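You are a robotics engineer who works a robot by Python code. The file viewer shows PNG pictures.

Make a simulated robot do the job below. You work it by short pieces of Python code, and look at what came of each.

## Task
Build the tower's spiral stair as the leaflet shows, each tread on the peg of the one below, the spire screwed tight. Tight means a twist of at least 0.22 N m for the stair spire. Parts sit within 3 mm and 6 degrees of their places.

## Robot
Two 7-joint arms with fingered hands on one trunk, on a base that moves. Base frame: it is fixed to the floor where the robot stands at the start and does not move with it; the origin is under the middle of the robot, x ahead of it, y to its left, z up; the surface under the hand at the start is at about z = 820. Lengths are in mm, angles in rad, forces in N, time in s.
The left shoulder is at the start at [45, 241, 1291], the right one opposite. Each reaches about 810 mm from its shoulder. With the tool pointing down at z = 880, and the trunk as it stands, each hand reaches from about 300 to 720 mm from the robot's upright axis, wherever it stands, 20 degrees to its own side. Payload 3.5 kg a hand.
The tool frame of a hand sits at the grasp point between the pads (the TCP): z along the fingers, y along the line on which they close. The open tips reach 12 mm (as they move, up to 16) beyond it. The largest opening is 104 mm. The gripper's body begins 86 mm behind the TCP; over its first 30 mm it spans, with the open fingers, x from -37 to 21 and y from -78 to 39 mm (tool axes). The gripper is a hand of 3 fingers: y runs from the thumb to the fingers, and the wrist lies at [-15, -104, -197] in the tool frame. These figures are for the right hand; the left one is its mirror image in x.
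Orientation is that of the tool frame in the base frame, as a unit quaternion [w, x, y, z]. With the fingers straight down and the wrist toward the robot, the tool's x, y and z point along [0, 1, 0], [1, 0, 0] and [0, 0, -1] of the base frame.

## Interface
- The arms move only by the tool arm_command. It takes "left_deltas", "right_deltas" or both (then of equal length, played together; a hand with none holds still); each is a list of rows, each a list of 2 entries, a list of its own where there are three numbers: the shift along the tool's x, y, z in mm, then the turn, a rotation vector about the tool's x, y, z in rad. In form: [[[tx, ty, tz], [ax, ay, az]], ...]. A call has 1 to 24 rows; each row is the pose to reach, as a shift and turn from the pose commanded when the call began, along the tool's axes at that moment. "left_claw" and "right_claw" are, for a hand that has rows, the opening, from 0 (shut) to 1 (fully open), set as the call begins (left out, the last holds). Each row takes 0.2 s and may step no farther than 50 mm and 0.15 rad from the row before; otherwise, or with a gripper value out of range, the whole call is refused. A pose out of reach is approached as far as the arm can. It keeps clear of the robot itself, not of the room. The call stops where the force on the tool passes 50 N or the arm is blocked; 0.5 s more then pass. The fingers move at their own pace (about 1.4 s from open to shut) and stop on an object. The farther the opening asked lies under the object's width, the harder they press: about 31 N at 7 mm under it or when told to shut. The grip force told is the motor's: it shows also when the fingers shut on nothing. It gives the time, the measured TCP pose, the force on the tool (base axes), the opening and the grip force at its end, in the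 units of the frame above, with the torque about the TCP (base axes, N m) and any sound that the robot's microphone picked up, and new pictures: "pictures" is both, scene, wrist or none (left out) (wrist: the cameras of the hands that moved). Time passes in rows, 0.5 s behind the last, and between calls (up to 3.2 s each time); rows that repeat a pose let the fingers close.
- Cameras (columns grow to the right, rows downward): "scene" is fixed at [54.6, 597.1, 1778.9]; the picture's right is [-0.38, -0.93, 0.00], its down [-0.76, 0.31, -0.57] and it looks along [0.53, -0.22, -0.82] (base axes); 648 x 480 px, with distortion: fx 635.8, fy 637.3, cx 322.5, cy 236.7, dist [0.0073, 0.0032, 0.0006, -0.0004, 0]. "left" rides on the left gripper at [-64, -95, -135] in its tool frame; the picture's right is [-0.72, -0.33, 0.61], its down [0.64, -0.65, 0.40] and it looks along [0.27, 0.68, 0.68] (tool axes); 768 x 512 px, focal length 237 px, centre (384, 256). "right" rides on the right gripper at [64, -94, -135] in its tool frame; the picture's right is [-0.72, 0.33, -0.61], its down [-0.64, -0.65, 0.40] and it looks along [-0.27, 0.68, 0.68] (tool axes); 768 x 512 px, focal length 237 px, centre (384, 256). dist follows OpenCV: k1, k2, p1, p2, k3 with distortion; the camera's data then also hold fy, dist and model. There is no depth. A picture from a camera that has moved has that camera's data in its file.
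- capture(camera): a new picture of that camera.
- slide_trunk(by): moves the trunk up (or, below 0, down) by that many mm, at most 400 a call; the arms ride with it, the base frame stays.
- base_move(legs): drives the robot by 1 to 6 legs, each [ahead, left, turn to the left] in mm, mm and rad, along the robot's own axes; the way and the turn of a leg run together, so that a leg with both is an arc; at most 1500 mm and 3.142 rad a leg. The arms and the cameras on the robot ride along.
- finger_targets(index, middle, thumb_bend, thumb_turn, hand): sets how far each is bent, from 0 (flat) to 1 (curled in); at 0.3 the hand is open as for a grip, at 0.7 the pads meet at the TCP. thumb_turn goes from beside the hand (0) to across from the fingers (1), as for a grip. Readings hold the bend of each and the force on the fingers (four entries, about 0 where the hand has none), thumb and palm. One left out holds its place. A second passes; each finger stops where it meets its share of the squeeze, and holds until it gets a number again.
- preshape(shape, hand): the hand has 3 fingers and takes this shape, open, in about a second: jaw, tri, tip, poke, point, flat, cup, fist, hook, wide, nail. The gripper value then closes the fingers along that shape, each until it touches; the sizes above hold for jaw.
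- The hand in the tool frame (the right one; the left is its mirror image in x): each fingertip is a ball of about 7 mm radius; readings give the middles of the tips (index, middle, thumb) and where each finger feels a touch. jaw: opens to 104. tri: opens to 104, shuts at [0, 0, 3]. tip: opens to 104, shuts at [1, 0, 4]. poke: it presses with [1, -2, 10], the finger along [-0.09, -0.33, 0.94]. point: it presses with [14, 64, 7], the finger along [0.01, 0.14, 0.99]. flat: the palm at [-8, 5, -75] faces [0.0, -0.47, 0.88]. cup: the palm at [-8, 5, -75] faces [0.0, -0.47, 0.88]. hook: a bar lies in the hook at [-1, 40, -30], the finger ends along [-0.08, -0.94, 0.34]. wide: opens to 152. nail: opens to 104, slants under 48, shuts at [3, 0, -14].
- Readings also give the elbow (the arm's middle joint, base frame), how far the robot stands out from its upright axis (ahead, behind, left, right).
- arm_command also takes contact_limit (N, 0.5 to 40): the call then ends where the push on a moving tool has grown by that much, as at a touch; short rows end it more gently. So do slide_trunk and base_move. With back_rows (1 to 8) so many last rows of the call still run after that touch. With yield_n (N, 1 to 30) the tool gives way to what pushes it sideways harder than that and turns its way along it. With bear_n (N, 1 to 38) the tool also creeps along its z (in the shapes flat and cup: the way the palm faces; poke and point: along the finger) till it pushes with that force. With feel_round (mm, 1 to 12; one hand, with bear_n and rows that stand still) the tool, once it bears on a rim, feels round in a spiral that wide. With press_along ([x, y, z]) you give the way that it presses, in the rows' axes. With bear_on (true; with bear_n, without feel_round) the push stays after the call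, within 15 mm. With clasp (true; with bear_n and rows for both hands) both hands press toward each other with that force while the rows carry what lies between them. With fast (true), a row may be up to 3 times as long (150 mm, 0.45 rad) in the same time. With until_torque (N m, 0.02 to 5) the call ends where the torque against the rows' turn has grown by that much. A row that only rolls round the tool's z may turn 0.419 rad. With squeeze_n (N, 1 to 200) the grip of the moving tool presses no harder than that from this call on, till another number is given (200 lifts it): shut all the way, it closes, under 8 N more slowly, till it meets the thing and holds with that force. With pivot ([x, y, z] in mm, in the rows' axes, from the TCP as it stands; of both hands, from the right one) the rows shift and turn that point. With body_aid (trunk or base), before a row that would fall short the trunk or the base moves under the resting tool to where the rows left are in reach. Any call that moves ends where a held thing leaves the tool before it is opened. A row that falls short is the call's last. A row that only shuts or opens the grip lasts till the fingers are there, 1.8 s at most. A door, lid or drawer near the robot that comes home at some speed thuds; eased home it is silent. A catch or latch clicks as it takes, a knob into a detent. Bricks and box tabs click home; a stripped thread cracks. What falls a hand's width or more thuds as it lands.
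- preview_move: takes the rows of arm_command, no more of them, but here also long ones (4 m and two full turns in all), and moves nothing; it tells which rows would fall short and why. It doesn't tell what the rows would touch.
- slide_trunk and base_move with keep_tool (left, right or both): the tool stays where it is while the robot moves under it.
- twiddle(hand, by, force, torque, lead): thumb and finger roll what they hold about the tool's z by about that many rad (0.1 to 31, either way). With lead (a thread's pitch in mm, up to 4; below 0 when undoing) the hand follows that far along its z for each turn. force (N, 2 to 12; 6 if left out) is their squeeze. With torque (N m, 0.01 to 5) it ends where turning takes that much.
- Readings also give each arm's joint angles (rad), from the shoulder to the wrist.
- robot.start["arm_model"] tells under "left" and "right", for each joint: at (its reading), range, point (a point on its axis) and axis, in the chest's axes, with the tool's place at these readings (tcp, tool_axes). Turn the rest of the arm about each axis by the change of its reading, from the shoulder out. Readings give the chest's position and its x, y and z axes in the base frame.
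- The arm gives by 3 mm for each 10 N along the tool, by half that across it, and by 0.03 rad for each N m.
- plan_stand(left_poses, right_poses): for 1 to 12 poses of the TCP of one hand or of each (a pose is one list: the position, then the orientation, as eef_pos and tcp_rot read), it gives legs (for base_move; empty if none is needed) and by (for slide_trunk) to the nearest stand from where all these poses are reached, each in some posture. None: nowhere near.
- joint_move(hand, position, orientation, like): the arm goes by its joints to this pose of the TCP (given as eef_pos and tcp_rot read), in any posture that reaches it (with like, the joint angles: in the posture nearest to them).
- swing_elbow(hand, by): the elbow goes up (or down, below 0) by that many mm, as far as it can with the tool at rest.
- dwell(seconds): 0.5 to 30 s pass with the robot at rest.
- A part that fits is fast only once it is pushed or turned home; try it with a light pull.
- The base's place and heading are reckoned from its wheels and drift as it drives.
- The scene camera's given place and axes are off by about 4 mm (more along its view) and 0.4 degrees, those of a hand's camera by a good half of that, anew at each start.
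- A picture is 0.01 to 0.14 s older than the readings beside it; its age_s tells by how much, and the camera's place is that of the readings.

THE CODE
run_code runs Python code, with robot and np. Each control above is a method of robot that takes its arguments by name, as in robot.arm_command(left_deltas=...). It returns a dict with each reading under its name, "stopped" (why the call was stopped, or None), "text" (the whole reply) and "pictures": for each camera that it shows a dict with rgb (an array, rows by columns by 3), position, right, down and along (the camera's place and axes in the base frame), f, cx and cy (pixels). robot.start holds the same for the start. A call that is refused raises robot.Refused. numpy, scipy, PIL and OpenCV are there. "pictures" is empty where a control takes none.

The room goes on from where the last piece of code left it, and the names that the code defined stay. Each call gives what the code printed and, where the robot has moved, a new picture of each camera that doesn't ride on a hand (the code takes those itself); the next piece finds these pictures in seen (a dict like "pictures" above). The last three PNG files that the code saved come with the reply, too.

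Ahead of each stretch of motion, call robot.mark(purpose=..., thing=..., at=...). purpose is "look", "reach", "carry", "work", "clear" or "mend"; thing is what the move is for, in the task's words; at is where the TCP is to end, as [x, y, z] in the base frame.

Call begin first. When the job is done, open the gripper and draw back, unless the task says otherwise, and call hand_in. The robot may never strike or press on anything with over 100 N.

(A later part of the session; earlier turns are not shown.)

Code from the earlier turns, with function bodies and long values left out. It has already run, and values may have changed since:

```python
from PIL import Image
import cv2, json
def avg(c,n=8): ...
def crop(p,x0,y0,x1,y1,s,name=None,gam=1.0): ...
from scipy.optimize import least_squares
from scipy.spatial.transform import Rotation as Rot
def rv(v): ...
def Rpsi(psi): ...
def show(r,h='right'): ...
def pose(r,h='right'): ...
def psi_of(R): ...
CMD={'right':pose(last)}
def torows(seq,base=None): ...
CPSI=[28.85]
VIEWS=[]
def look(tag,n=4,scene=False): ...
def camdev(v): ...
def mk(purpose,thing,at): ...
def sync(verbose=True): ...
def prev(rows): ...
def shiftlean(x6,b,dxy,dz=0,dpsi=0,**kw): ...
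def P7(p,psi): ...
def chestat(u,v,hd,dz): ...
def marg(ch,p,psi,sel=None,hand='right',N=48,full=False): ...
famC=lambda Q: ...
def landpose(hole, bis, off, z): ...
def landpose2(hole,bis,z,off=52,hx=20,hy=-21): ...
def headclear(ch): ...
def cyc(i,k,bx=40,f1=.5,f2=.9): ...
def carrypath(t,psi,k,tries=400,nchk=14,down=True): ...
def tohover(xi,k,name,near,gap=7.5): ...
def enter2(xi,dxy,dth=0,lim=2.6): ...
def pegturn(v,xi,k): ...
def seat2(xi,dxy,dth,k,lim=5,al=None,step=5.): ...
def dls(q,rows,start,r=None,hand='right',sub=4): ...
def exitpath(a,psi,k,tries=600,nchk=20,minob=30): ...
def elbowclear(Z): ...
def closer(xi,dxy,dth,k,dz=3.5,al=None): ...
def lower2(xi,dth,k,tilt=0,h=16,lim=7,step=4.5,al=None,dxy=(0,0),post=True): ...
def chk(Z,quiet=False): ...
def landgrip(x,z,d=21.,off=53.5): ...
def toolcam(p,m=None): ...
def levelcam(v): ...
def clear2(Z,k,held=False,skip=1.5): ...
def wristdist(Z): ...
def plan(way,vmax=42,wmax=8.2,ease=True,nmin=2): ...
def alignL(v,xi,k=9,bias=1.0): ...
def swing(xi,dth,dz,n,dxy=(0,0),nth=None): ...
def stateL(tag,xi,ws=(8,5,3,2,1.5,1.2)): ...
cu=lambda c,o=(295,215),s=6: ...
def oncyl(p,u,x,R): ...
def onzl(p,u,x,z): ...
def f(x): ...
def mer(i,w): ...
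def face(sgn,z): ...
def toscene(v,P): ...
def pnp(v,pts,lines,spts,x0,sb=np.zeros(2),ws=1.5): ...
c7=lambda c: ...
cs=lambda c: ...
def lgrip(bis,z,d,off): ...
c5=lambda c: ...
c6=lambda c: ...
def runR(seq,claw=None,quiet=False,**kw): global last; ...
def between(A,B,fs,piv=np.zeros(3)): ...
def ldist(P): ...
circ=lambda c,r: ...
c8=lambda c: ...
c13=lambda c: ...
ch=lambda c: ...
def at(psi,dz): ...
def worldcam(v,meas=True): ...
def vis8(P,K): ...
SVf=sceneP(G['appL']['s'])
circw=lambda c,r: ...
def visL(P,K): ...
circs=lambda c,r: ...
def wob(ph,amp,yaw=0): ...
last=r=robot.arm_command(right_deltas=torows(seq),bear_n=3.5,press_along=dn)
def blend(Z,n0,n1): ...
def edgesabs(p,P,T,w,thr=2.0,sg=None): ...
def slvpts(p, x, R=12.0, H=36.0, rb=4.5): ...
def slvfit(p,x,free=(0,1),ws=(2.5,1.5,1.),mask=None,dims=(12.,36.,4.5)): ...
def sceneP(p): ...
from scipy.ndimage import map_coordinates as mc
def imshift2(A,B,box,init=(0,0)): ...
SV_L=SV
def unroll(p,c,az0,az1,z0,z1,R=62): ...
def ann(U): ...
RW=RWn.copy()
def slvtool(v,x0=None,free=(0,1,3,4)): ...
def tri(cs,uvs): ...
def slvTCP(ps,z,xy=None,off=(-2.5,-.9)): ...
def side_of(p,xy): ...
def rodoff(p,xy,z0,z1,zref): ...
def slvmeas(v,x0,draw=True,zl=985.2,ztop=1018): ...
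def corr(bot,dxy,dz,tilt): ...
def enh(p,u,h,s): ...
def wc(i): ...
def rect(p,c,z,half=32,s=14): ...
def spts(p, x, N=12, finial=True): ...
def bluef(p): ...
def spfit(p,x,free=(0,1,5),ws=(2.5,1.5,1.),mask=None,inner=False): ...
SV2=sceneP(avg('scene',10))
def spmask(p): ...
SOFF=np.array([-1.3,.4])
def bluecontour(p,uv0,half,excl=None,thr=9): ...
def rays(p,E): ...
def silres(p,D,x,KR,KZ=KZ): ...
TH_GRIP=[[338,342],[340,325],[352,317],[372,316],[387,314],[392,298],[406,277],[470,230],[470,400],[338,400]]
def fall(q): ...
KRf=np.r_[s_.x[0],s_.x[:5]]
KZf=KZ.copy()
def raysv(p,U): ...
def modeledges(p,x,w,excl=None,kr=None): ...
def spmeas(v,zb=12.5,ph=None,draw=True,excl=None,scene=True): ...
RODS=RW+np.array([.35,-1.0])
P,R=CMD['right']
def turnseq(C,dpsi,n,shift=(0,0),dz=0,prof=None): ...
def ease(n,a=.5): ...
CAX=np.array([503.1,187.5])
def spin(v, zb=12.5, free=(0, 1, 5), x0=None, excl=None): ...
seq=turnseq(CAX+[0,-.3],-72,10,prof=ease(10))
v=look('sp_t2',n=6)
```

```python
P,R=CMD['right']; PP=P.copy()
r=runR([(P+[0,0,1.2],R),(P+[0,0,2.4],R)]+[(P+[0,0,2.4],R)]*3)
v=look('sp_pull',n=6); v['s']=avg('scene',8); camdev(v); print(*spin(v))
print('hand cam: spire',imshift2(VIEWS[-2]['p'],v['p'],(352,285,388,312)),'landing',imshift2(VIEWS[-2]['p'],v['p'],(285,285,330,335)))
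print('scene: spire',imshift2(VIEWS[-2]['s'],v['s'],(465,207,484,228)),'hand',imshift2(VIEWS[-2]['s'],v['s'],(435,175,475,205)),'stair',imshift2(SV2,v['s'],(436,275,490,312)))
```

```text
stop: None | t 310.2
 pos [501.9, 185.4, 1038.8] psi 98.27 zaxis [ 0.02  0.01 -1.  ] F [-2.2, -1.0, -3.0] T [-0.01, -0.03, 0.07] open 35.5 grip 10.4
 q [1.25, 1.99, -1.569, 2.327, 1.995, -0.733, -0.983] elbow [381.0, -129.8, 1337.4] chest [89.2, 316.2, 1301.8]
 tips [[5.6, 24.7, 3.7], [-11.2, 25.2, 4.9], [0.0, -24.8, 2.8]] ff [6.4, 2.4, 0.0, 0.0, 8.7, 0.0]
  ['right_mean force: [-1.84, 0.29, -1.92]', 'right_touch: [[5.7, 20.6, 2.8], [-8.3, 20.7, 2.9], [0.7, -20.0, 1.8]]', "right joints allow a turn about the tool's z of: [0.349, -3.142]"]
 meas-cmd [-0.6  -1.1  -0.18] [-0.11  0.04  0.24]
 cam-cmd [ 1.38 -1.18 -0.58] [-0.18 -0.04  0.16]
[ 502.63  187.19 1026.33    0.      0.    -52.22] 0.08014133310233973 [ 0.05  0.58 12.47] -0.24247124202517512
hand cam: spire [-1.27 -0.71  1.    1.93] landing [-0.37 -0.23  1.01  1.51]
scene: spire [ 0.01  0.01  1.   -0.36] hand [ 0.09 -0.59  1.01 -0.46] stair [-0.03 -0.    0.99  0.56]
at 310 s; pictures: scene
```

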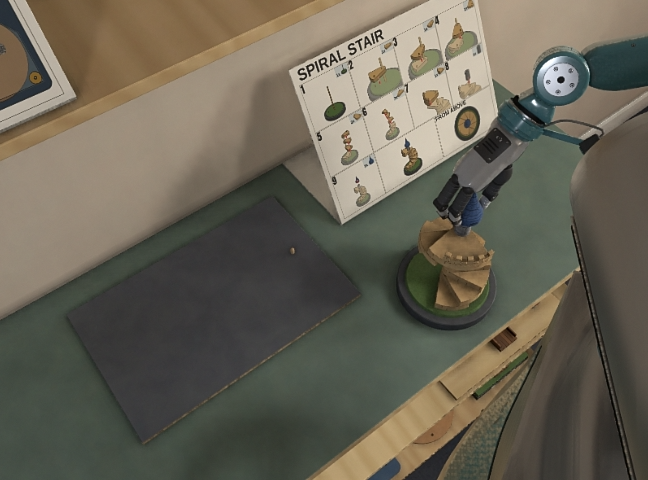

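```python
SOFF=np.array([-1.1,.5]); PSH,PSL=236.,98.
def grip_pose(ps,z,C=None): return (np.r_[(CAX if C is None else C)-(Rpsi(ps)@np.r_[SOFF,0])[:2],z],Rpsi(ps))
def windback(ps,z,claw=0.56,step=8.4):
    P,R=CMD['right']; p0=CPSI[0]; n=int(np.ceil(abs(ps-p0)/step))+1; fs=ease(n); w0=Rot.from_matrix(Rpsi(p0).T@R).as_rotvec(); e0=P-grip_pose(p0,z)[0]
    seq=[(P,R)]+[(grip_pose(p0+(ps-p0)*f,z)[0]+e0*max(0,1-2*f),Rpsi(p0+(ps-p0)*f)@rv(w0*max(0,1-2*f))) for f in fs]
    return seq
seq=windback(PSH,1035.)
print(len(seq),robot.preview_move(right_deltas=torows(seq))['text'][:120])
s2=windback(PSH,1035.,step=17)
mk('work','spire',seq[-1][0])
try: r=runR(s2,claw=0.56); print('fast rows taken')
except robot.Refused as e:
    print('refused:',e); r=runR(seq,claw=0.56)
CPSI[0]=PSH
v=look('sp_back1',n=6); v['s']=avg('scene',10); camdev(v)
TH_58=[[330,345],[345,330],[362,328],[380,324],[387,316],[392,300],[407,277],[470,230],[470,400],[330,400]]
o=spmeas(v,zb=10.,ph=-52.3,excl=TH_58)
print('base',imshift2(SV2,v['s'],(394,265,445,332)),'stair',imshift2(SV2,v['s'],(436,275,490,312)))
print('spire vs first touch (scene px)',imshift2([w for w in VIEWS if w['tag']=='sp_on'][0]['s'],v['s'],(470,183,481,196)))
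```

```text
19 every row is in reach
right fingertips at the last pose, as now bent (base frame): [[495.0, 163.0, 1031.0], [481.0, 173.
stop: None | t 314.0
 pos [503.3, 187.9, 1033.8] psi -124.08 zaxis [-0. -0. -1.] F [0.2, 1.0, 0.1] T [-0.02, -0.03, -0.02] open 58.2 grip 0.1
 q [1.353, 1.272, -1.501, 2.145, 1.78, -1.974, -2.475] elbow [525.4, 8.1, 1269.8] chest [89.3, 316.5, 1302.2]
 tips [[5.2, 36.3, 4.7], [-11.2, 35.7, 4.4], [1.1, -37.3, 3.1]] ff [0.1, 0.1, 0.1, 0.0, 0.1, 0.0]
  ["right joints allow a turn about the tool's z of: [2.793, -0.698]"]
 meas-cmd [-0.99  0.6  -1.2 ] [-0.08  0.14 -0.08]
fast rows taken
 cam-cmd [ 1.94  1.47 -0.17] [ 0.11  0.01 -0.09]
spire bottom [502.53 187.27] z 1023.8 tilt [ 0.05 -0.11] phase 11.2 dr -0.11 med 0.10 | in tool [-1.42  1.03 10.  ]
sleeve [504.31 187.82] 21 | spire-rod: hand [-1.78 -0.55] scene [ 0.62 -0.49] sides [-0.05  0.13]
base [-0.01 -0.01  0.99  0.18] stair [-0.01 -0.    1.   -0.19]
spire vs first touch (scene px) [ 0.02  0.34  0.89 10.59]
at 314 s; pictures: scene, a.png, b.png
```

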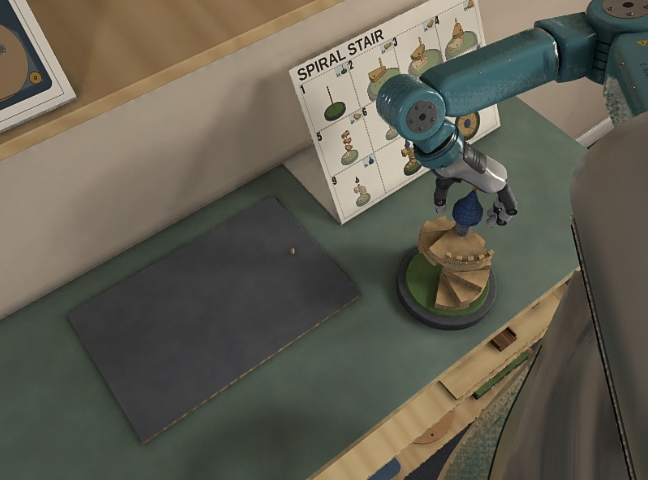

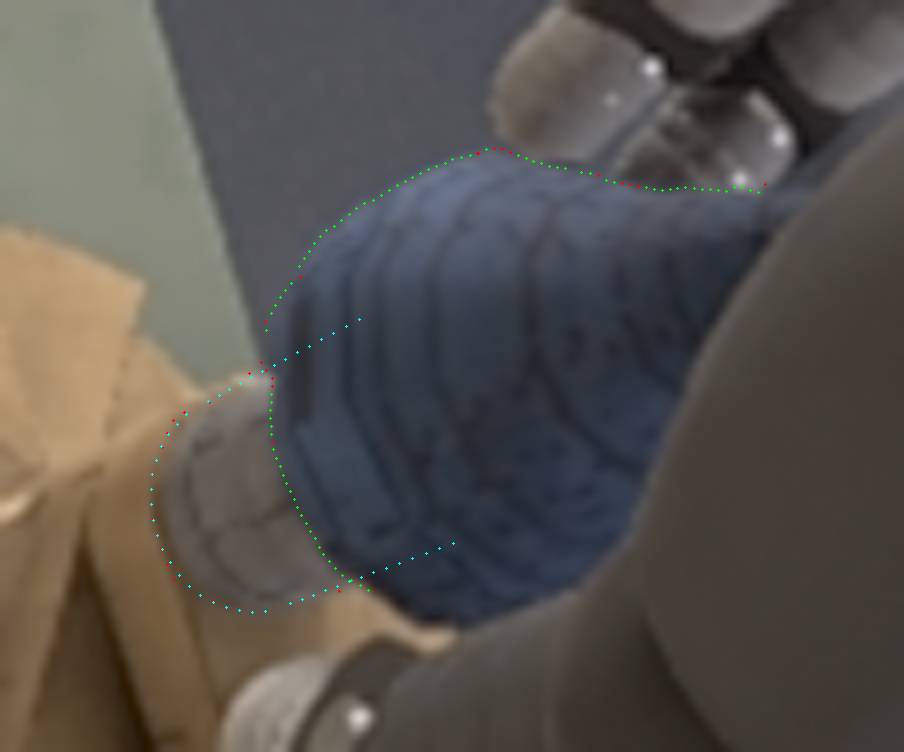

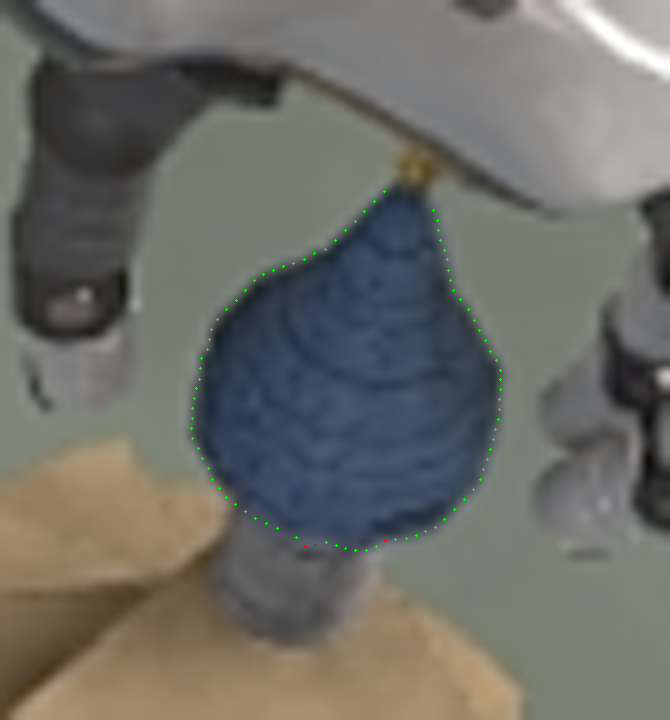

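```python
def spz(s,ph,z0=1023.):
    S=sceneP(s); x=np.r_[RODS,z0,0,0,ph]; sd=side_of(S,RW); q=np.array([0,z0,ph,-.15])
    X=lambda q:np.r_[RODS+sd[:2]*q[0],q[1],0,0,q[2]]
    for w,fs in ((2.,.8),(1.5,.25),(1.2,.25)):
        E=modeledges(S,X(q),w); D=raysv(S,E); s_=least_squares(lambda q:silres(S,D,X(q),KRf+q[3],KZf),q,loss='cauchy',f_scale=fs); q=s_.x
    return q
W={w['tag']:w for w in VIEWS}
print('first touch',spz(W['sp_on']['s'],22),'now',spz(v['s'],10))
def stroke(dpsi,tq=0.14,sq=10,bear=2.5,step=11.5,dz=0,tag='st'):
    n=int(np.ceil(abs(dpsi)/step))+1; seq=[CMD['right']]+turnseq(CAX,dpsi,n,prof=ease(n),dz=dz); p0=CPSI[0]
    r=runR(seq,claw=0.0,squeeze_n=sq,bear_n=bear,until_torque=tq); sync()
    v=look(tag,n=6); v['s']=avg('scene',8); print(' turned %.1f'%(CPSI[0]-p0),'spire',*spin(v,zb=9.))
    print(' base',imshift2(SV2,v['s'],(394,265,445,332))[:2],'stair',imshift2(SV2,v['s'],(436,275,490,312))[:2],'landing',imshift2(SV2,v['s'],(440,250,495,272))[:2])
    Image.fromarray(crop(v['p'],280,245,440,385,6,gam=.7)).save('a.png'); return v
v=stroke(PSL-PSH,tag='sp_s2')
```

```text
first touch [  -0.05 1023.02   26.33   -0.15] now [   0.03 1022.75    9.74   -0.14]
stop: None | t 318.9
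 pos [502.3, 187.5, 1033.1] psi 97.91 zaxis [ 0.  0. -1.] F [-0.6, -0.4, -0.5] T [-0.01, -0.02, 0.02] open 36.8 grip 6.8
 q [1.114, 1.974, -1.484, 2.316, 2.033, -0.684, -1.0] elbow [388.7, -125.2, 1350.7] chest [89.2, 316.4, 1302.2]
 tips [[6.3, 24.4, 4.0], [-10.6, 25.1, 3.7], [-1.1, -26.5, 2.6]] ff [5.3, 2.4, 0.1, 0.1, 6.8, 0.0]
  ['right_touch: [[6.0, 19.8, 3.9], [-8.1, 19.9, 3.9], [0.6, -20.9, 3.3]]', "right joints allow a turn about the tool's z of: [0.349, -3.142]"]
 meas-cmd [ 0.22  0.65 -1.9 ] [ 0.01 -0.11 -0.09]
 sync: moved [ 0.42  0.56 -2.  ] psi 98.00 -> 98.00 tilt [ 0.  0. -0.]
 turned -138.0 spire [ 503.67  187.48 1024.1     0.      0.    -64.33] 0.08050052669329588 [-1.15 -0.09  9.  ] -12.328990808493586
 base [-0.03 -0.01] stair [-0.04 -0.  ] landing [-0.02 -0.  ]
at 319 s; pictures: scene, a.png
```

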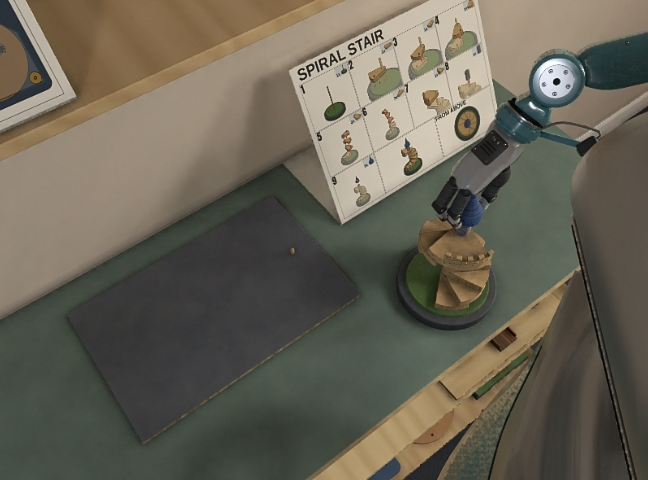

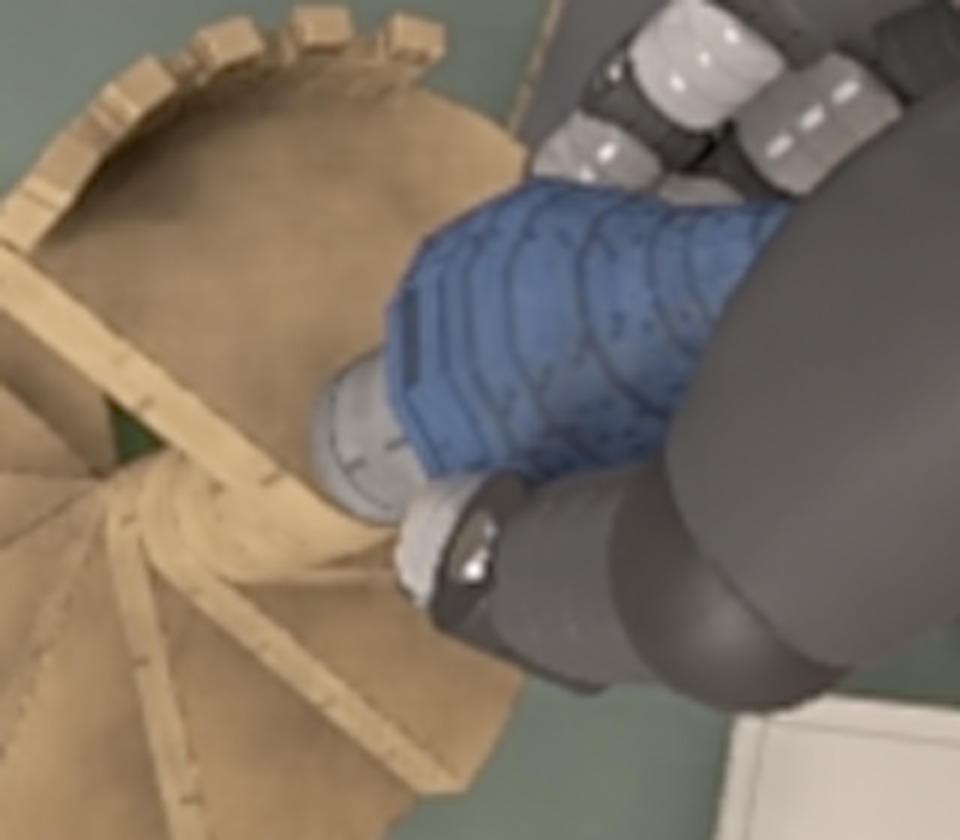

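```python
def back(ps,z,ph,tag):
    r=runR(windback(ps,z,step=17),claw=0.54); CPSI[0]=ps
    v=look(tag,n=6); v['s']=avg('scene',12); q=spz(v['s'],ph); print(' scene side,z,phase,dr',q)
    zb=pose(r)[0][2]-(q[1]+2); x=spin(v,zb=zb,excl=TH_58,x0=np.r_[CAX,q[1]+2,0,0,ph]); print(' hand',*x)
    print(' base',imshift2(SV2,v['s'],(394,265,445,332))[:2],'stair',imshift2(SV2,v['s'],(436,275,490,312))[:2],'landing',imshift2(SV2,v['s'],(440,250,495,272))[:2])
    Image.fromarray(crop(v['p'],280,245,440,385,6,gam=.7)).save('a.png'); return v
v=back(PSH,1034.5,25.7,'sp_back2')
print('spire vs previous (scene px)',imshift2(W['sp_back1']['s'],v['s'],(452,190,485,226)))
```

```text
stop: None | t 322.6
 pos [504.7, 187.5, 1034.5] psi -123.83 zaxis [-0. -0. -1.] F [-0.1, -0.6, -0.2] T [-0.01, 0.01, 0.0] open 55.0 grip 0.1
 q [1.257, 1.271, -1.386, 2.147, 1.768, -2.009, -2.475] elbow [524.8, 5.8, 1263.7] chest [89.3, 316.4, 1301.3]
 tips [[5.6, 34.8, 4.0], [-10.8, 35.3, 4.1], [-0.3, -35.9, 2.7]] ff [0.0, 0.0, 0.0, 0.0, 0.0, 0.0]
  ["right joints allow a turn about the tool's z of: [2.793, -0.698]"]
 meas-cmd [0.41 0.2  0.  ] [-0.08  0.14  0.17]
 scene side,z,phase,dr [  -0.02 1022.15   24.95   -0.11]
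 hand [ 501.91  187.41 1024.15    0.      0.     23.25] 0.11191602751183005 [-2.01  1.25 10.35] -2.7542352454886725
 base [0.   0.01] stair [-0.03 -0.  ] landing [0.01 0.01]
spire vs previous (scene px) [0.01 0.02 1.   0.11]
at 323 s; pictures: scene, a.png
```

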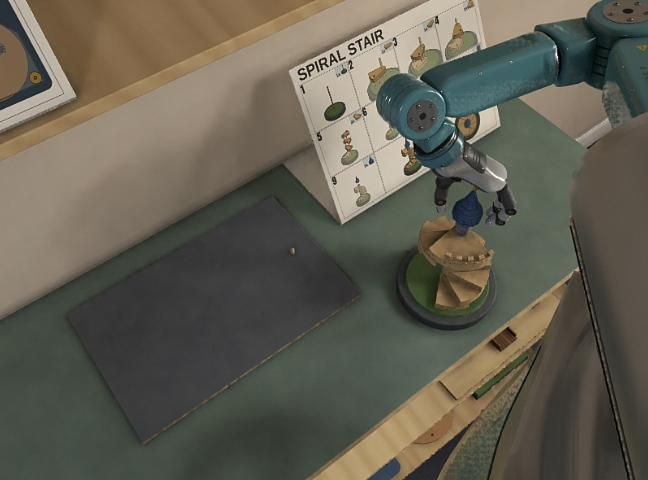

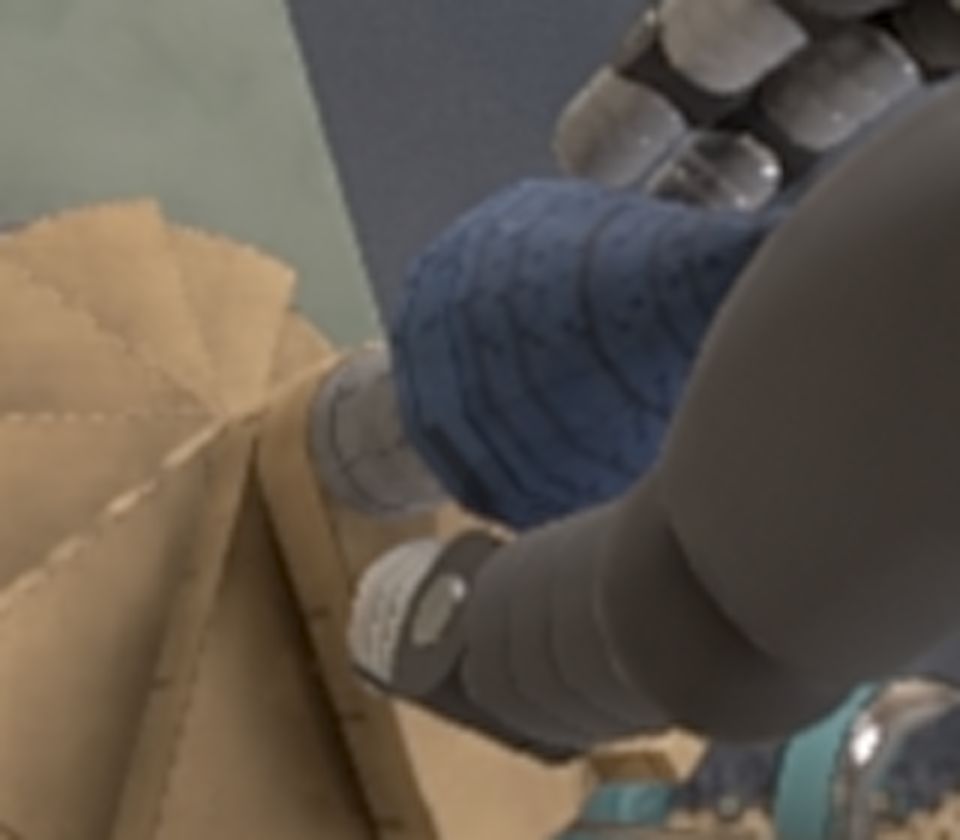

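```python
def imshift2(A,B,box,init=(0,0)):
    x0,y0,x1,y1=box; m=14; g=lambda p: cv2.GaussianBlur(p['rgb'][y0-m:y1+m,x0-m:x1+m].astype(np.float64),(0,0),.8)
    a,b=g(A),g(B); yy,xx=np.mgrid[m:m+y1-y0,m:m+x1-x0].astype(np.float64)
    def f(v): return np.concatenate([(mc(b[...,c],[yy+v[1],xx+v[0]],order=3)*v[2]+v[3]-a[m:-m,m:-m,c]).ravel() for c in range(3)])
    return least_squares(f,[init[0],init[1],1,0],loss='soft_l1',f_scale=3,diff_step=None,jac='3-point').x
W={w['tag']:w for w in VIEWS}
print('pull test spire',imshift2(W['sp_t2']['s'],W['sp_pull']['s'],(466,207,484,228)))
print('spire on->back1',imshift2(W['sp_on']['s'],W['sp_back1']['s'],(462,188,482,203)),'back1->back2',imshift2(W['sp_back1']['s'],W['sp_back2']['s'],(452,190,485,226)))
for nm,A_,B_ in (('SVf->SV_L',SVf,SV_L),('SV_L->SV2',SV_L,SV2),('SV2->now',SV2,v['s'])):
    print(nm,'base',imshift2(A_,B_,(394,280,470,333))[:2],'low treads',imshift2(A_,B_,(436,278,490,312))[:2],'landing',imshift2(A_,B_,(440,250,495,272))[:2])
```

```text
pull test spire [ 0.01 -0.02  1.   -0.38]
spire on->back1 [0.12 0.18 0.98 2.31] back1->back2 [-0.08  0.2   1.   -0.01]
SVf->SV_L base [ 0.68 -0.75] low treads [ 0.82 -0.8 ] landing [ 0.54 -0.87]
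SV_L->SV2 base [-0.    0.01] low treads [-0. -0.] landing [0.26 0.11]
SV2->now base [-0.04 -0.01] low treads [-0.06 -0.01] landing [-0.08  0.01]
at 323 s; pictures: none, as the robot has not moved
```

```python
def shifts(s): return np.r_[imshift2(SV2,s,(394,280,470,333))[:2],imshift2(SV2,s,(440,250,495,272))[:2]]
zc=1034.2; NST=2
def cycle(k):
    global zc,NST
    for i in range(k):
        mk('work','spire',CMD['right'][0]-[0,0,.5])
        n=13; seq=[CMD['right']]+turnseq(CAX,PSL-PSH,n,prof=ease(n),dz=-.5); p0=CPSI[0]
        r=runR(seq,claw=0.0,squeeze_n=10,until_torque=0.13,quiet=True); NST+=1
        v=look('sp_s%d'%NST,n=3); x=spin(v,zb=10.); s=avg('scene',4); v['s']=s; sh=shifts(s)
        print('stroke',NST,'stop',r['stopped'],'F',r['right_wrist_force'],'T',r['right_ft_torque'],'phase %.1f'%(x[0][5]%30),'shifts',sh,'q',r['right_joint angles'],[l for l in r['text'].split('\n') if 'ound' in l or 'reach' in l])
        if r['stopped'] or np.abs(sh).max()>.8 or 'out of reach' in r['text']: return False
        zc-=.5
        r=runR(windback(PSH,zc,step=17),claw=0.54,quiet=True); CPSI[0]=PSH
        v=look('sp_b%d'%NST,n=3); v['s']=avg('scene',10); q=spz(v['s'],x[0][5]); sh=shifts(v['s'])
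        print('  back: stop',r['stopped'],'scene side,z,phase',q[:3],'shifts',sh,'q',r['right_joint angles'],'t',r['clock'])
        if r['stopped'] or np.abs(sh).max()>.8 or 'out of reach' in r['text']: return False
    return True
ok=cycle(3); v=VIEWS[-1]
Image.fromarray(crop(v['p'],280,245,440,385,6,gam=.7)).save('a.png')
```

```text
meas-cmd [0.32 0.55 0.9 ] [-0.02  0.23 -0.2 ]
stroke 3 stop None F [-1.6, -0.3, 0.5] T [-0.01, 0.04, 0.03] phase 7.0 shifts [-0.02 -0.02 -0.1   0.01] q [1.108, 1.972, -1.48, 2.311, 2.042, -0.686, -1.004] []
 meas-cmd [-0.19 -0.5   0.1 ] [ 0.18  0.19 -0.08]
  back: stop None scene side,z,phase [   0.01 1021.84  -52.46] shifts [-0.04 -0.01 -0.1   0.03] q [1.229, 1.271, -1.361, 2.145, 1.759, -2.007, -2.471] t 330.2
 meas-cmd [ 0.42 -0.85  1.  ] [-0.11 -0.01 -0.09]
stroke 4 stop None F [-0.7, -1.0, 0.8] T [0.03, -0.02, 0.04] phase 23.6 shifts [-0.03 -0.02 -0.12  0.03] q [1.094, 1.977, -1.461, 2.318, 2.042, -0.686, -1.0] []
 meas-cmd [-0.19  0.4   0.6 ] [0.03 0.11 0.17]
  back: stop None scene side,z,phase [   0.04 1021.15  -66.45] shifts [-0.04 -0.02 -0.12  0.04] q [1.234, 1.269, -1.365, 2.149, 1.763, -2.012, -2.468] t 337.9
 meas-cmd [-0.48  1.05  1.  ] [0.2  0.36 0.15]
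stroke 5 stop None F [-0.6, -0.7, -0.2] T [0.01, 0.03, 0.04] phase 7.8 shifts [-0.03 -0.02 -0.12  0.02] q [1.084, 1.967, -1.464, 2.306, 2.054, -0.681, -1.019] []
 meas-cmd [ 1.31  0.8  -0.1 ] [0.   0.   0.28]
  back: stop None scene side,z,phase [   0.02 1020.65  -50.83] shifts [-0.03 -0.02 -0.13  0.03] q [1.208, 1.264, -1.347, 2.142, 1.747, -2.012, -2.475] t 345.3
at 345 s; pictures: scene, a.png
```

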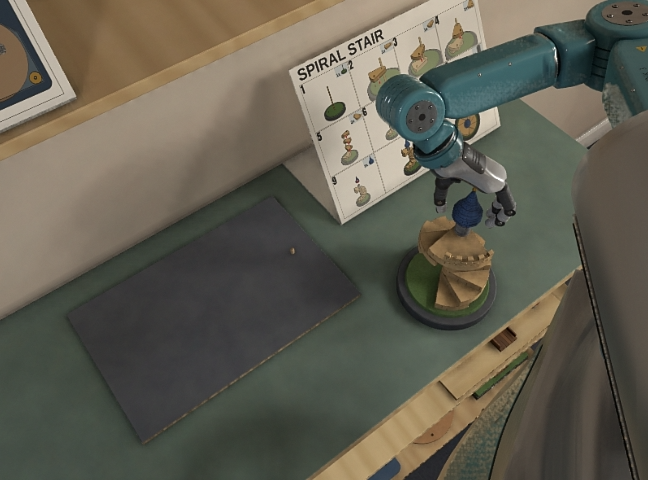

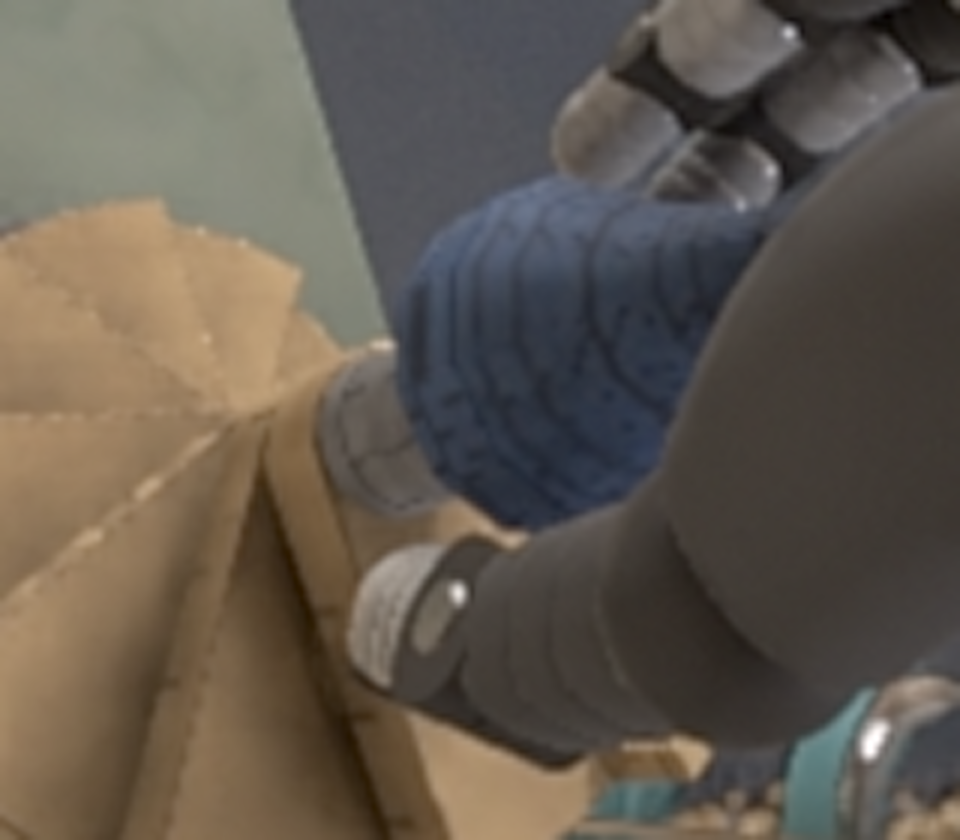

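```python
ok=cycle(3); v=VIEWS[-1]; print(ok); show(last)
Image.fromarray(crop(v['p'],280,245,440,385,6,gam=.7)).save('a.png')
```

```text
meas-cmd [ 0.42  0.15 -2.1 ] [ 0.08  0.47 -0.43]
stroke 6 stop None F [-2.4, 2.0, 0.7] T [0.04, 0.02, 0.06] phase 21.5 shifts [-0.07 -0.04 -0.14 -0.03] q [1.084, 1.969, -1.47, 2.309, 2.044, -0.67, -1.005] []
 meas-cmd [-0.09 -0.2   0.3 ] [ 0.11 -0.03 -0.08]
  back: stop None scene side,z,phase [   0.03 1020.3   -38.89] shifts [-0.05 -0.03 -0.16  0.02] q [1.201, 1.267, -1.34, 2.143, 1.749, -2.011, -2.471] t 353.3
 meas-cmd [-0.38 -0.55  1.5 ] [ 0.11  0.12 -0.2 ]
stroke 7 stop None F [-0.4, 0.6, 1.0] T [0.04, 0.01, 0.08] phase 6.8 shifts [-0.05 -0.04 -0.32 -0.1 ] q [1.086, 1.97, -1.47, 2.309, 2.047, -0.672, -1.012] []
 meas-cmd [-0.39  0.3  -0.6 ] [-0.04  0.25  0.17]
  back: stop None scene side,z,phase [   0.   1019.88  -51.55] shifts [-0.05 -0.03 -0.35 -0.06] q [1.22, 1.267, -1.356, 2.145, 1.756, -2.011, -2.475] t 361.0
 meas-cmd [-1.08 -0.65 -0.1 ] [-0.23 -0.02  0.02]
stroke 8 stop None F [0.1, 1.1, -0.1] T [0.0, -0.01, 0.06] phase 21.6 shifts [-0.06 -0.04 -0.3  -0.26] q [1.07, 1.962, -1.464, 2.307, 2.039, -0.667, -1.011] []
 meas-cmd [0.01 0.5  0.5 ] [0.03 0.11 0.17]
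  back: stop None scene side,z,phase [   0.03 1019.29  -37.36] shifts [-0.06 -0.03 -0.37 -0.23] q [1.218, 1.267, -1.358, 2.142, 1.754, -2.007, -2.475] t 368.8
True
stop: None | t 368.8
 pos [504.3, 187.8, 1031.7] psi -123.83 zaxis [-0.  0. -1.] F [-0.1, -1.0, 0.1] T [-0.01, -0.03, -0.02] open 55.4 grip 0.1
 q [1.218, 1.267, -1.358, 2.142, 1.754, -2.007, -2.475] elbow [524.2, 4.3, 1260.8] chest [89.4, 317.2, 1303.1]
 tips [[6.5, 34.7, 4.6], [-10.8, 35.0, 4.4], [-0.3, -36.0, 3.0]] ff [0.1, 0.0, 0.1, 0.1, 0.0, 0.0]
  ["right joints allow a turn about the tool's z of: [2.793, -0.698]"]
at 369 s; pictures: scene, a.png
```

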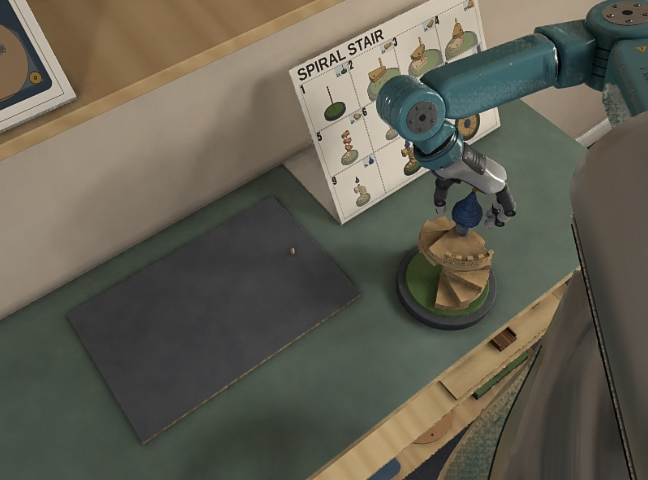

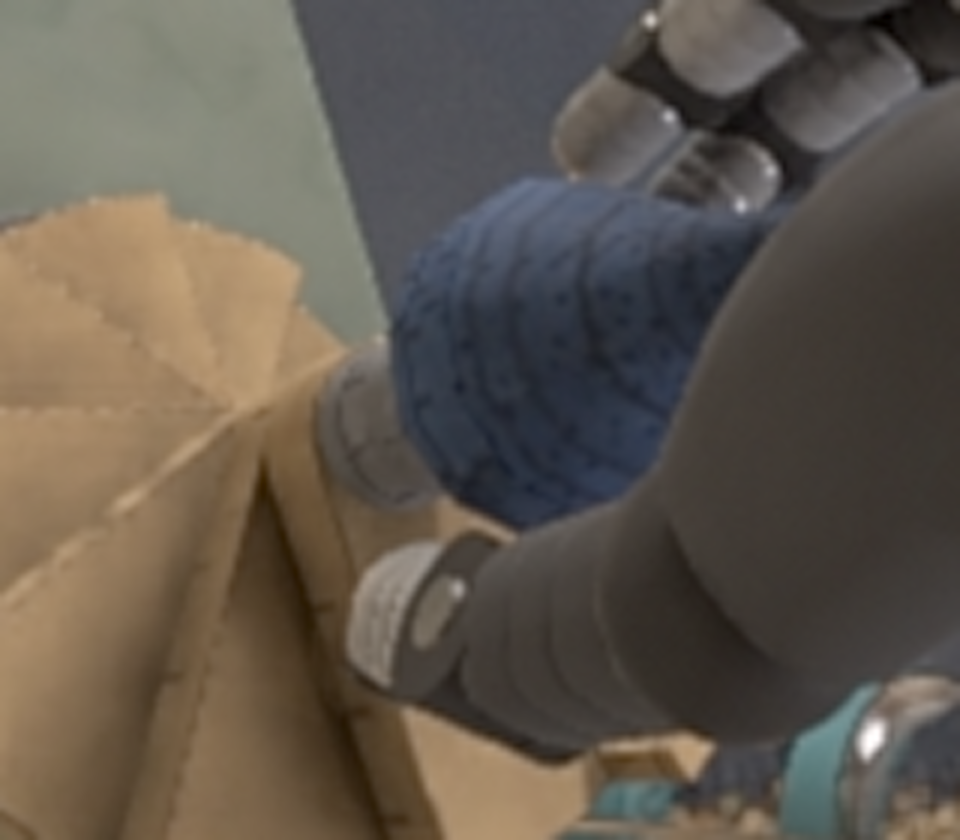

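```python
def status(tag,n=4):
    v=look(tag,n=n); v['s']=avg('scene',8); x=spin(v,zb=10.5); sh=shifts(v['s'])
    print(' psi %.1f'%CPSI[0],'spire phase in hand %.1f'%x[3],'abs %.1f'%(x[0][5]%30),'in tool',x[2],'| base',sh[:2],'landing',sh[2:],'low treads',imshift2(SV2,v['s'],(436,278,490,312))[:2]); return v
mk('work','spire',CMD['right'][0]-[0,0,.5])
n=22; seq=[CMD['right']]+turnseq(CAX,PSL-PSH,n,prof=ease(n),dz=-.5)
r=runR(seq,claw=0.0,squeeze_n=14,bear_n=5,until_torque=0.12); sync(); NST+=1
v=status('sp_s9')
Image.fromarray(crop(v['p'],280,245,440,385,6,gam=.7)).save('a.png')
Image.fromarray(np.hstack([crop(SV2,390,195,510,335,5,gam=.8),crop(v['s'],390,195,510,335,5,gam=.8)])).save('b.png')
```

```text
stop: None | t 375.4
 pos [502.2, 186.3, 1029.4] psi 97.91 zaxis [ 0.  0. -1.] F [-1.9, -0.9, 4.3] T [-0.02, -0.01, 0.03] open 35.7 grip 14.2
 q [0.962, 1.969, -1.389, 2.306, 2.089, -0.621, -1.054] elbow [393.2, -116.0, 1363.0] chest [89.0, 317.2, 1303.1]
 tips [[6.3, 24.2, 3.3], [-10.8, 24.6, 2.1], [1.0, -25.3, 3.1]] ff [10.2, 4.6, 0.0, 0.0, 13.7, 0.0]
  ['right_touch: [[5.7, 20.3, 3.9], [-8.1, 20.4, 3.3], [-0.1, -19.7, 3.8]]', "right joints allow a turn about the tool's z of: [0.349, -3.142]"]
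 meas-cmd [ 0.12 -0.55 -1.3 ] [ 0.    0.   -0.09]
 sync: moved [ 0.42  0.15 -2.7 ] psi 98.00 -> 97.99 tilt [0. 0. 0.]
 psi 98.0 spire phase in hand -3.7 abs 4.3 in tool [-1.61  1.4  10.5 ] | base [-0.07 -0.04] landing [-0.43 -0.5 ] low treads [-0.08 -0.03]
at 375 s; pictures: scene, a.png, b.png
```

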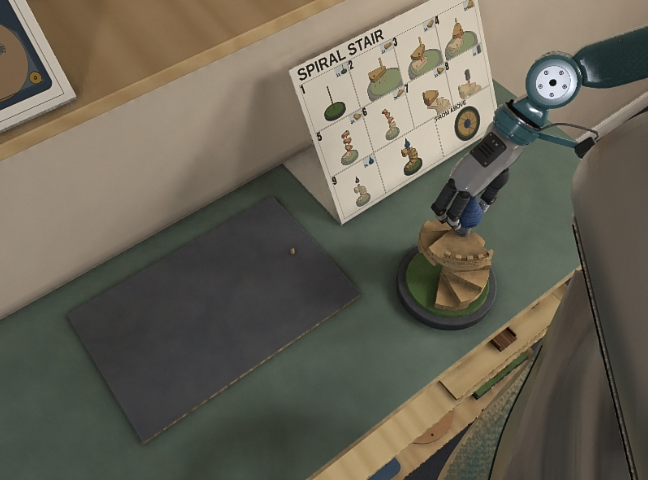

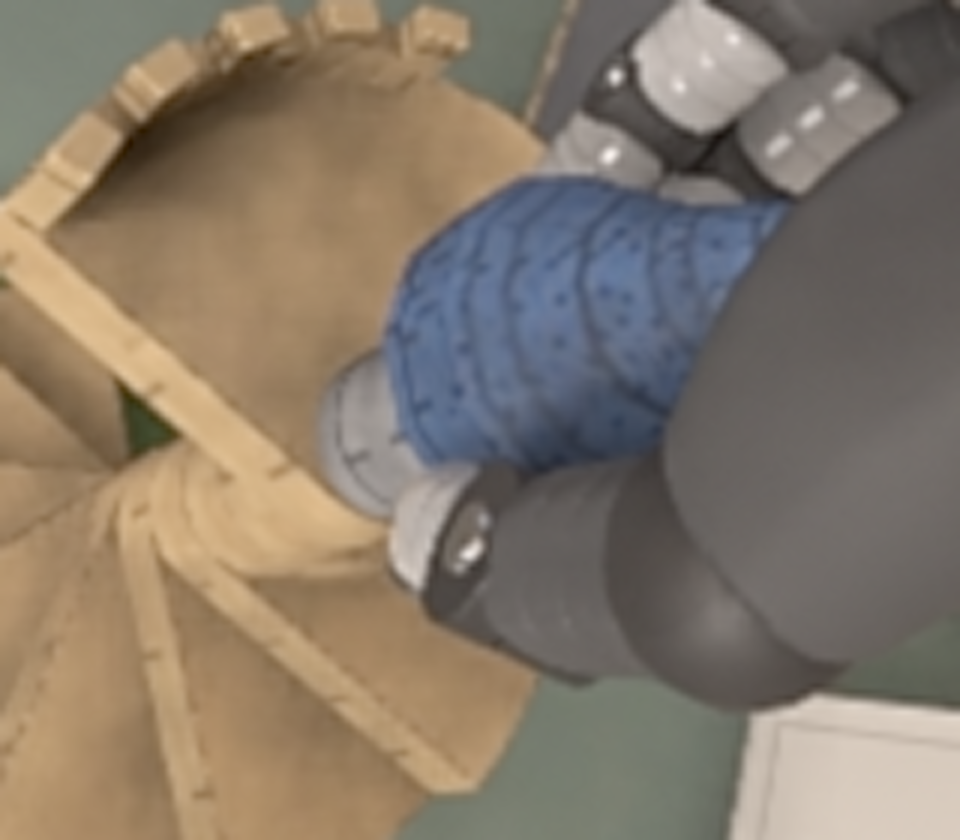

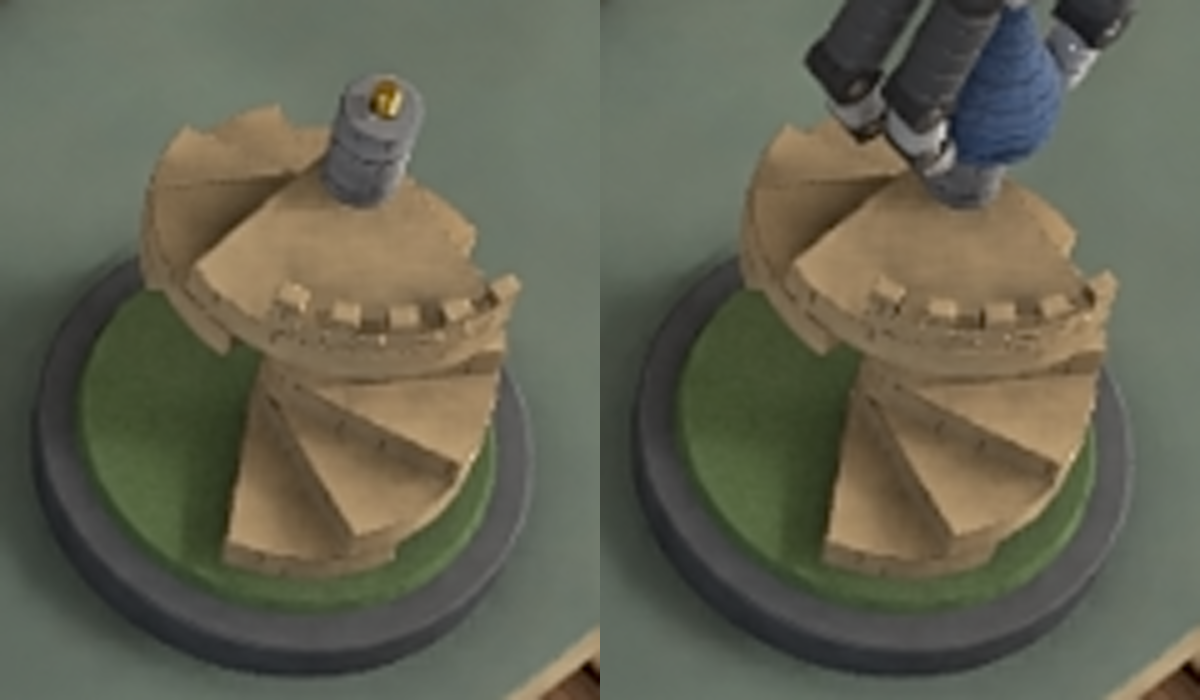

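```python
zc=1030.7
r=runR(windback(PSH,zc,step=17),claw=0.54,quiet=True); CPSI[0]=PSH
v=look('sp_b9',n=3); v['s']=avg('scene',10); print('scene',spz(v['s'],4.3),shifts(v['s']),r['right_joint angles'])
n=22; seq=[CMD['right']]+turnseq(CAX,PSL-PSH,n,prof=ease(n),dz=-.5)
r=runR(seq,claw=0.0,squeeze_n=14,bear_n=5,until_torque=0.12); sync(); NST+=1
v=status('sp_s10')
Image.fromarray(crop(v['p'],280,245,440,385,6,gam=.7)).save('a.png')
Image.fromarray(np.hstack([crop(SV2,390,195,510,335,5,gam=.8),crop(v['s'],390,195,510,335,5,gam=.8)])).save('b.png')
```

```text
meas-cmd [ 0.31  0.1  -0.4 ] [-0.07 -0.22  0.17]
scene [   0.06 1018.85    5.5    -0.07] [-0.08 -0.04 -0.54 -0.55] [1.201, 1.269, -1.335, 2.152, 1.749, -2.014, -2.466]
stop: None | t 385.9
 pos [500.9, 187.4, 1029.5] psi 98.38 zaxis [ 0.  0. -1.] F [-1.9, 2.7, 4.4] T [0.0, 0.0, 0.01] open 36.0 grip 14.2
 q [0.948, 1.977, -1.379, 2.309, 2.108, -0.618, -1.079] elbow [392.9, -117.0, 1363.4] chest [88.4, 316.2, 1300.8]
 tips [[5.9, 24.3, 4.3], [-11.3, 24.4, 3.5], [-0.1, -24.8, 2.9]] ff [9.7, 5.4, 0.0, 0.1, 12.6, 0.0]
  ['right_touch: [[6.8, 19.3, 4.0], [-9.3, 21.0, 3.2], [1.1, -20.0, 3.1]]', "right joints allow a turn about the tool's z of: [0.349, -3.142]"]
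 meas-cmd [-1.18  0.55 -0.7 ] [ 0.12 -0.11  0.38]
 sync: moved [-0.08 -0.85 -3.2 ] psi 98.00 -> 98.01 tilt [0. 0. 0.]
 psi 98.0 spire phase in hand 8.1 abs 16.1 in tool [-2.6   1.31 10.5 ] | base [-0.08 -0.05] landing [-0.45 -0.74] low treads [-0.11 -0.03]
at 386 s; pictures: scene, a.png, b.png
```

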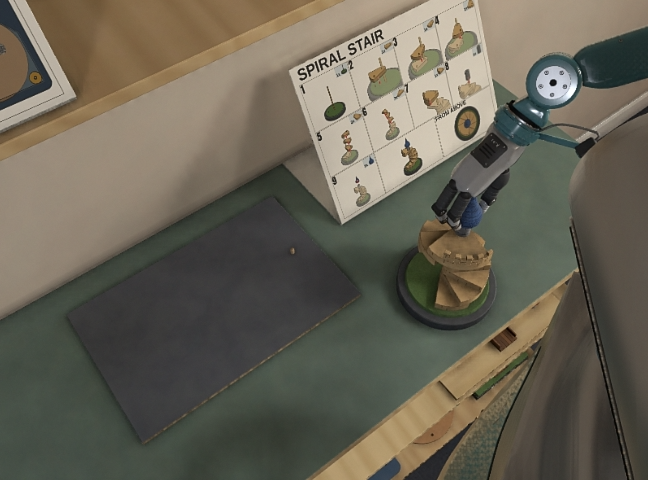

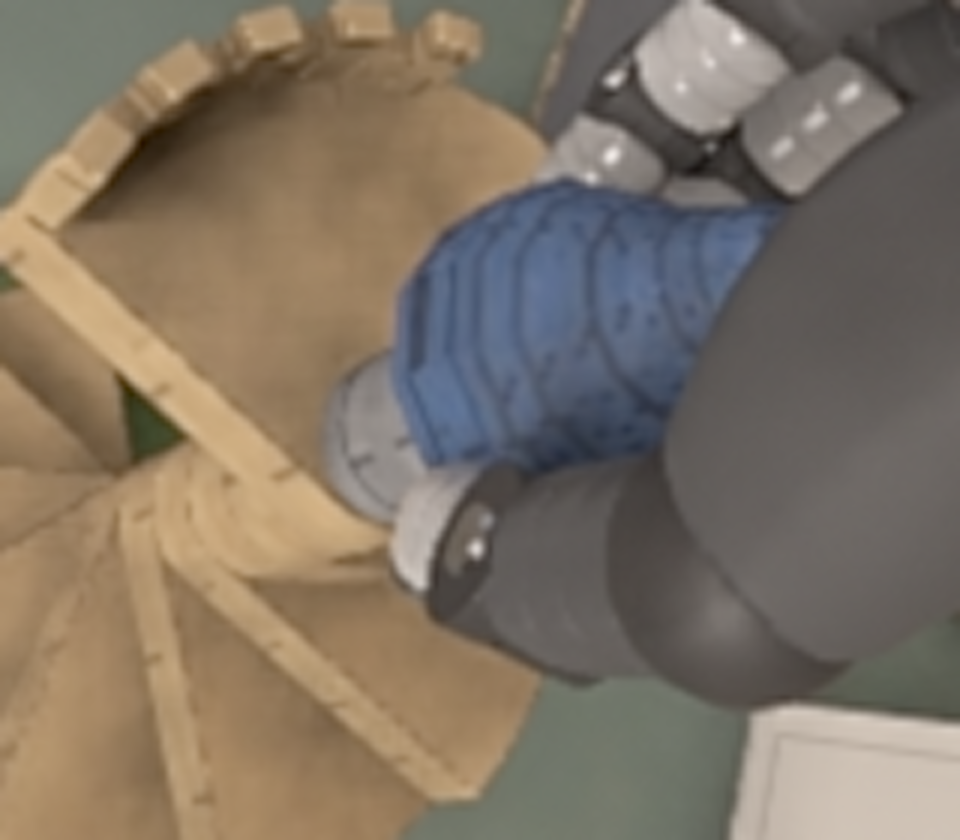

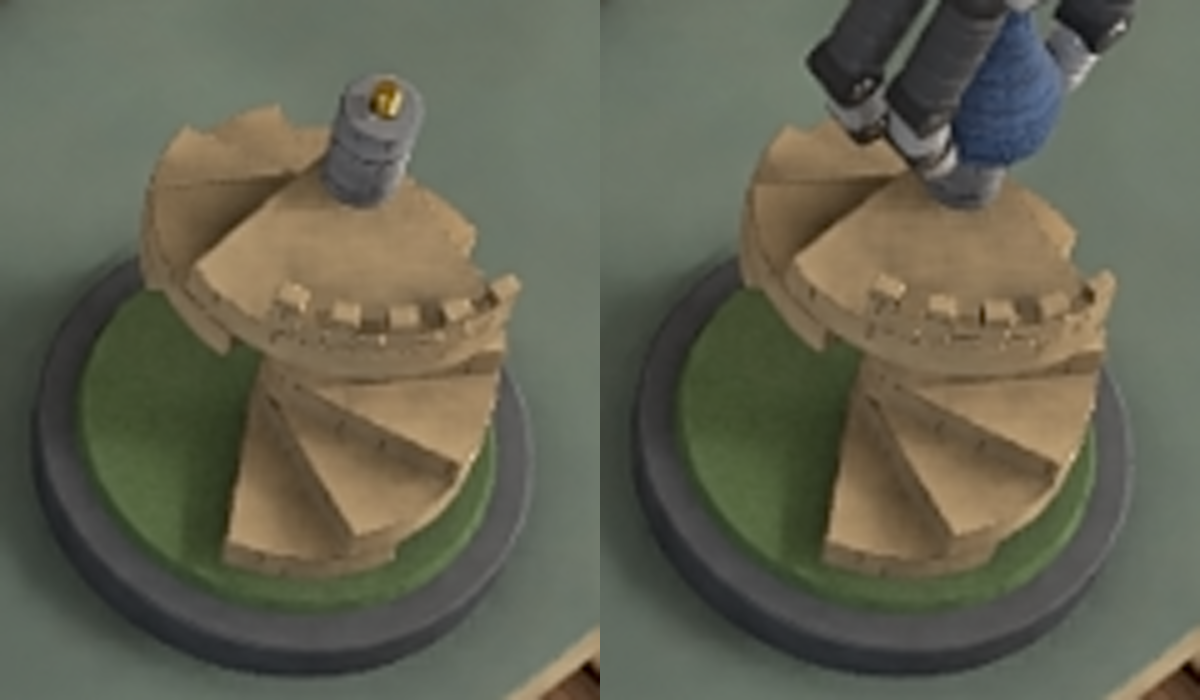

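```python
def slowcycle(ph):
    global zc,NST
    zc-=.45
    r=runR(windback(PSH,zc,step=17),claw=0.54,quiet=True); CPSI[0]=PSH
    v=look('sp_b%d'%NST,n=3); v['s']=avg('scene',10); print('scene',spz(v['s'],ph),shifts(v['s']),r['right_joint angles'],r['stopped'])
    n=19; seq=[CMD['right']]+turnseq(CAX+[0,.3],PSL-PSH,n,prof=ease(n),dz=-.5)
    r=runR(seq,claw=0.0,squeeze_n=14,bear_n=5,until_torque=0.12); sync(); NST+=1
    v=status('sp_s%d'%NST)
    Image.fromarray(crop(v['p'],280,245,440,385,6,gam=.7)).save('a.png')
    Image.fromarray(np.hstack([crop(SV2,390,195,510,335,5,gam=.8),crop(v['s'],390,195,510,335,5,gam=.8)])).save('b.png'); return r,v
r,v=slowcycle(16)
```

```text
meas-cmd [ 0.21 -1.1   0.55] [-0.19  0.18  0.17]
scene [   0.07 1018.48   18.95   -0.13] [-0.08 -0.05 -0.47 -0.77] [1.208, 1.265, -1.342, 2.142, 1.756, -2.019, -2.473] None
stop: None | t 396.4
 pos [501.9, 187.1, 1028.5] psi 98.15 zaxis [ 0.  0. -1.] F [-2.7, -0.4, 5.9] T [-0.02, 0.01, 0.08] open 35.5 grip 14.0
 q [0.951, 1.976, -1.375, 2.309, 2.101, -0.623, -1.061] elbow [395.9, -115.6, 1359.2] chest [89.5, 317.9, 1301.1]
 tips [[7.2, 24.0, 3.5], [-10.4, 25.7, 4.2], [-0.3, -25.9, 3.5]] ff [8.1, 5.2, 0.0, 0.0, 14.0, 0.0]
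  ['right_touch: [[5.5, 20.4, 3.8], [-9.0, 20.9, 3.3], [0.0, -20.4, 3.0]]', "right joints allow a turn about the tool's z of: [0.349, -3.142]"]
 meas-cmd [ 0.02 -0.27 -1.25] [0.   0.   0.15]
 sync: moved [ 0.62 -0.37 -3.75] psi 98.00 -> 97.99 tilt [-0.    0.02 -0.  ]
 psi 98.0 spire phase in hand -4.7 abs 3.3 in tool [-2.71  1.18 10.49] | base [-0.13 -0.08] landing [-0.83 -0.67] low treads [-0.16  0.01]
at 396 s; pictures: scene, a.png, b.png
```

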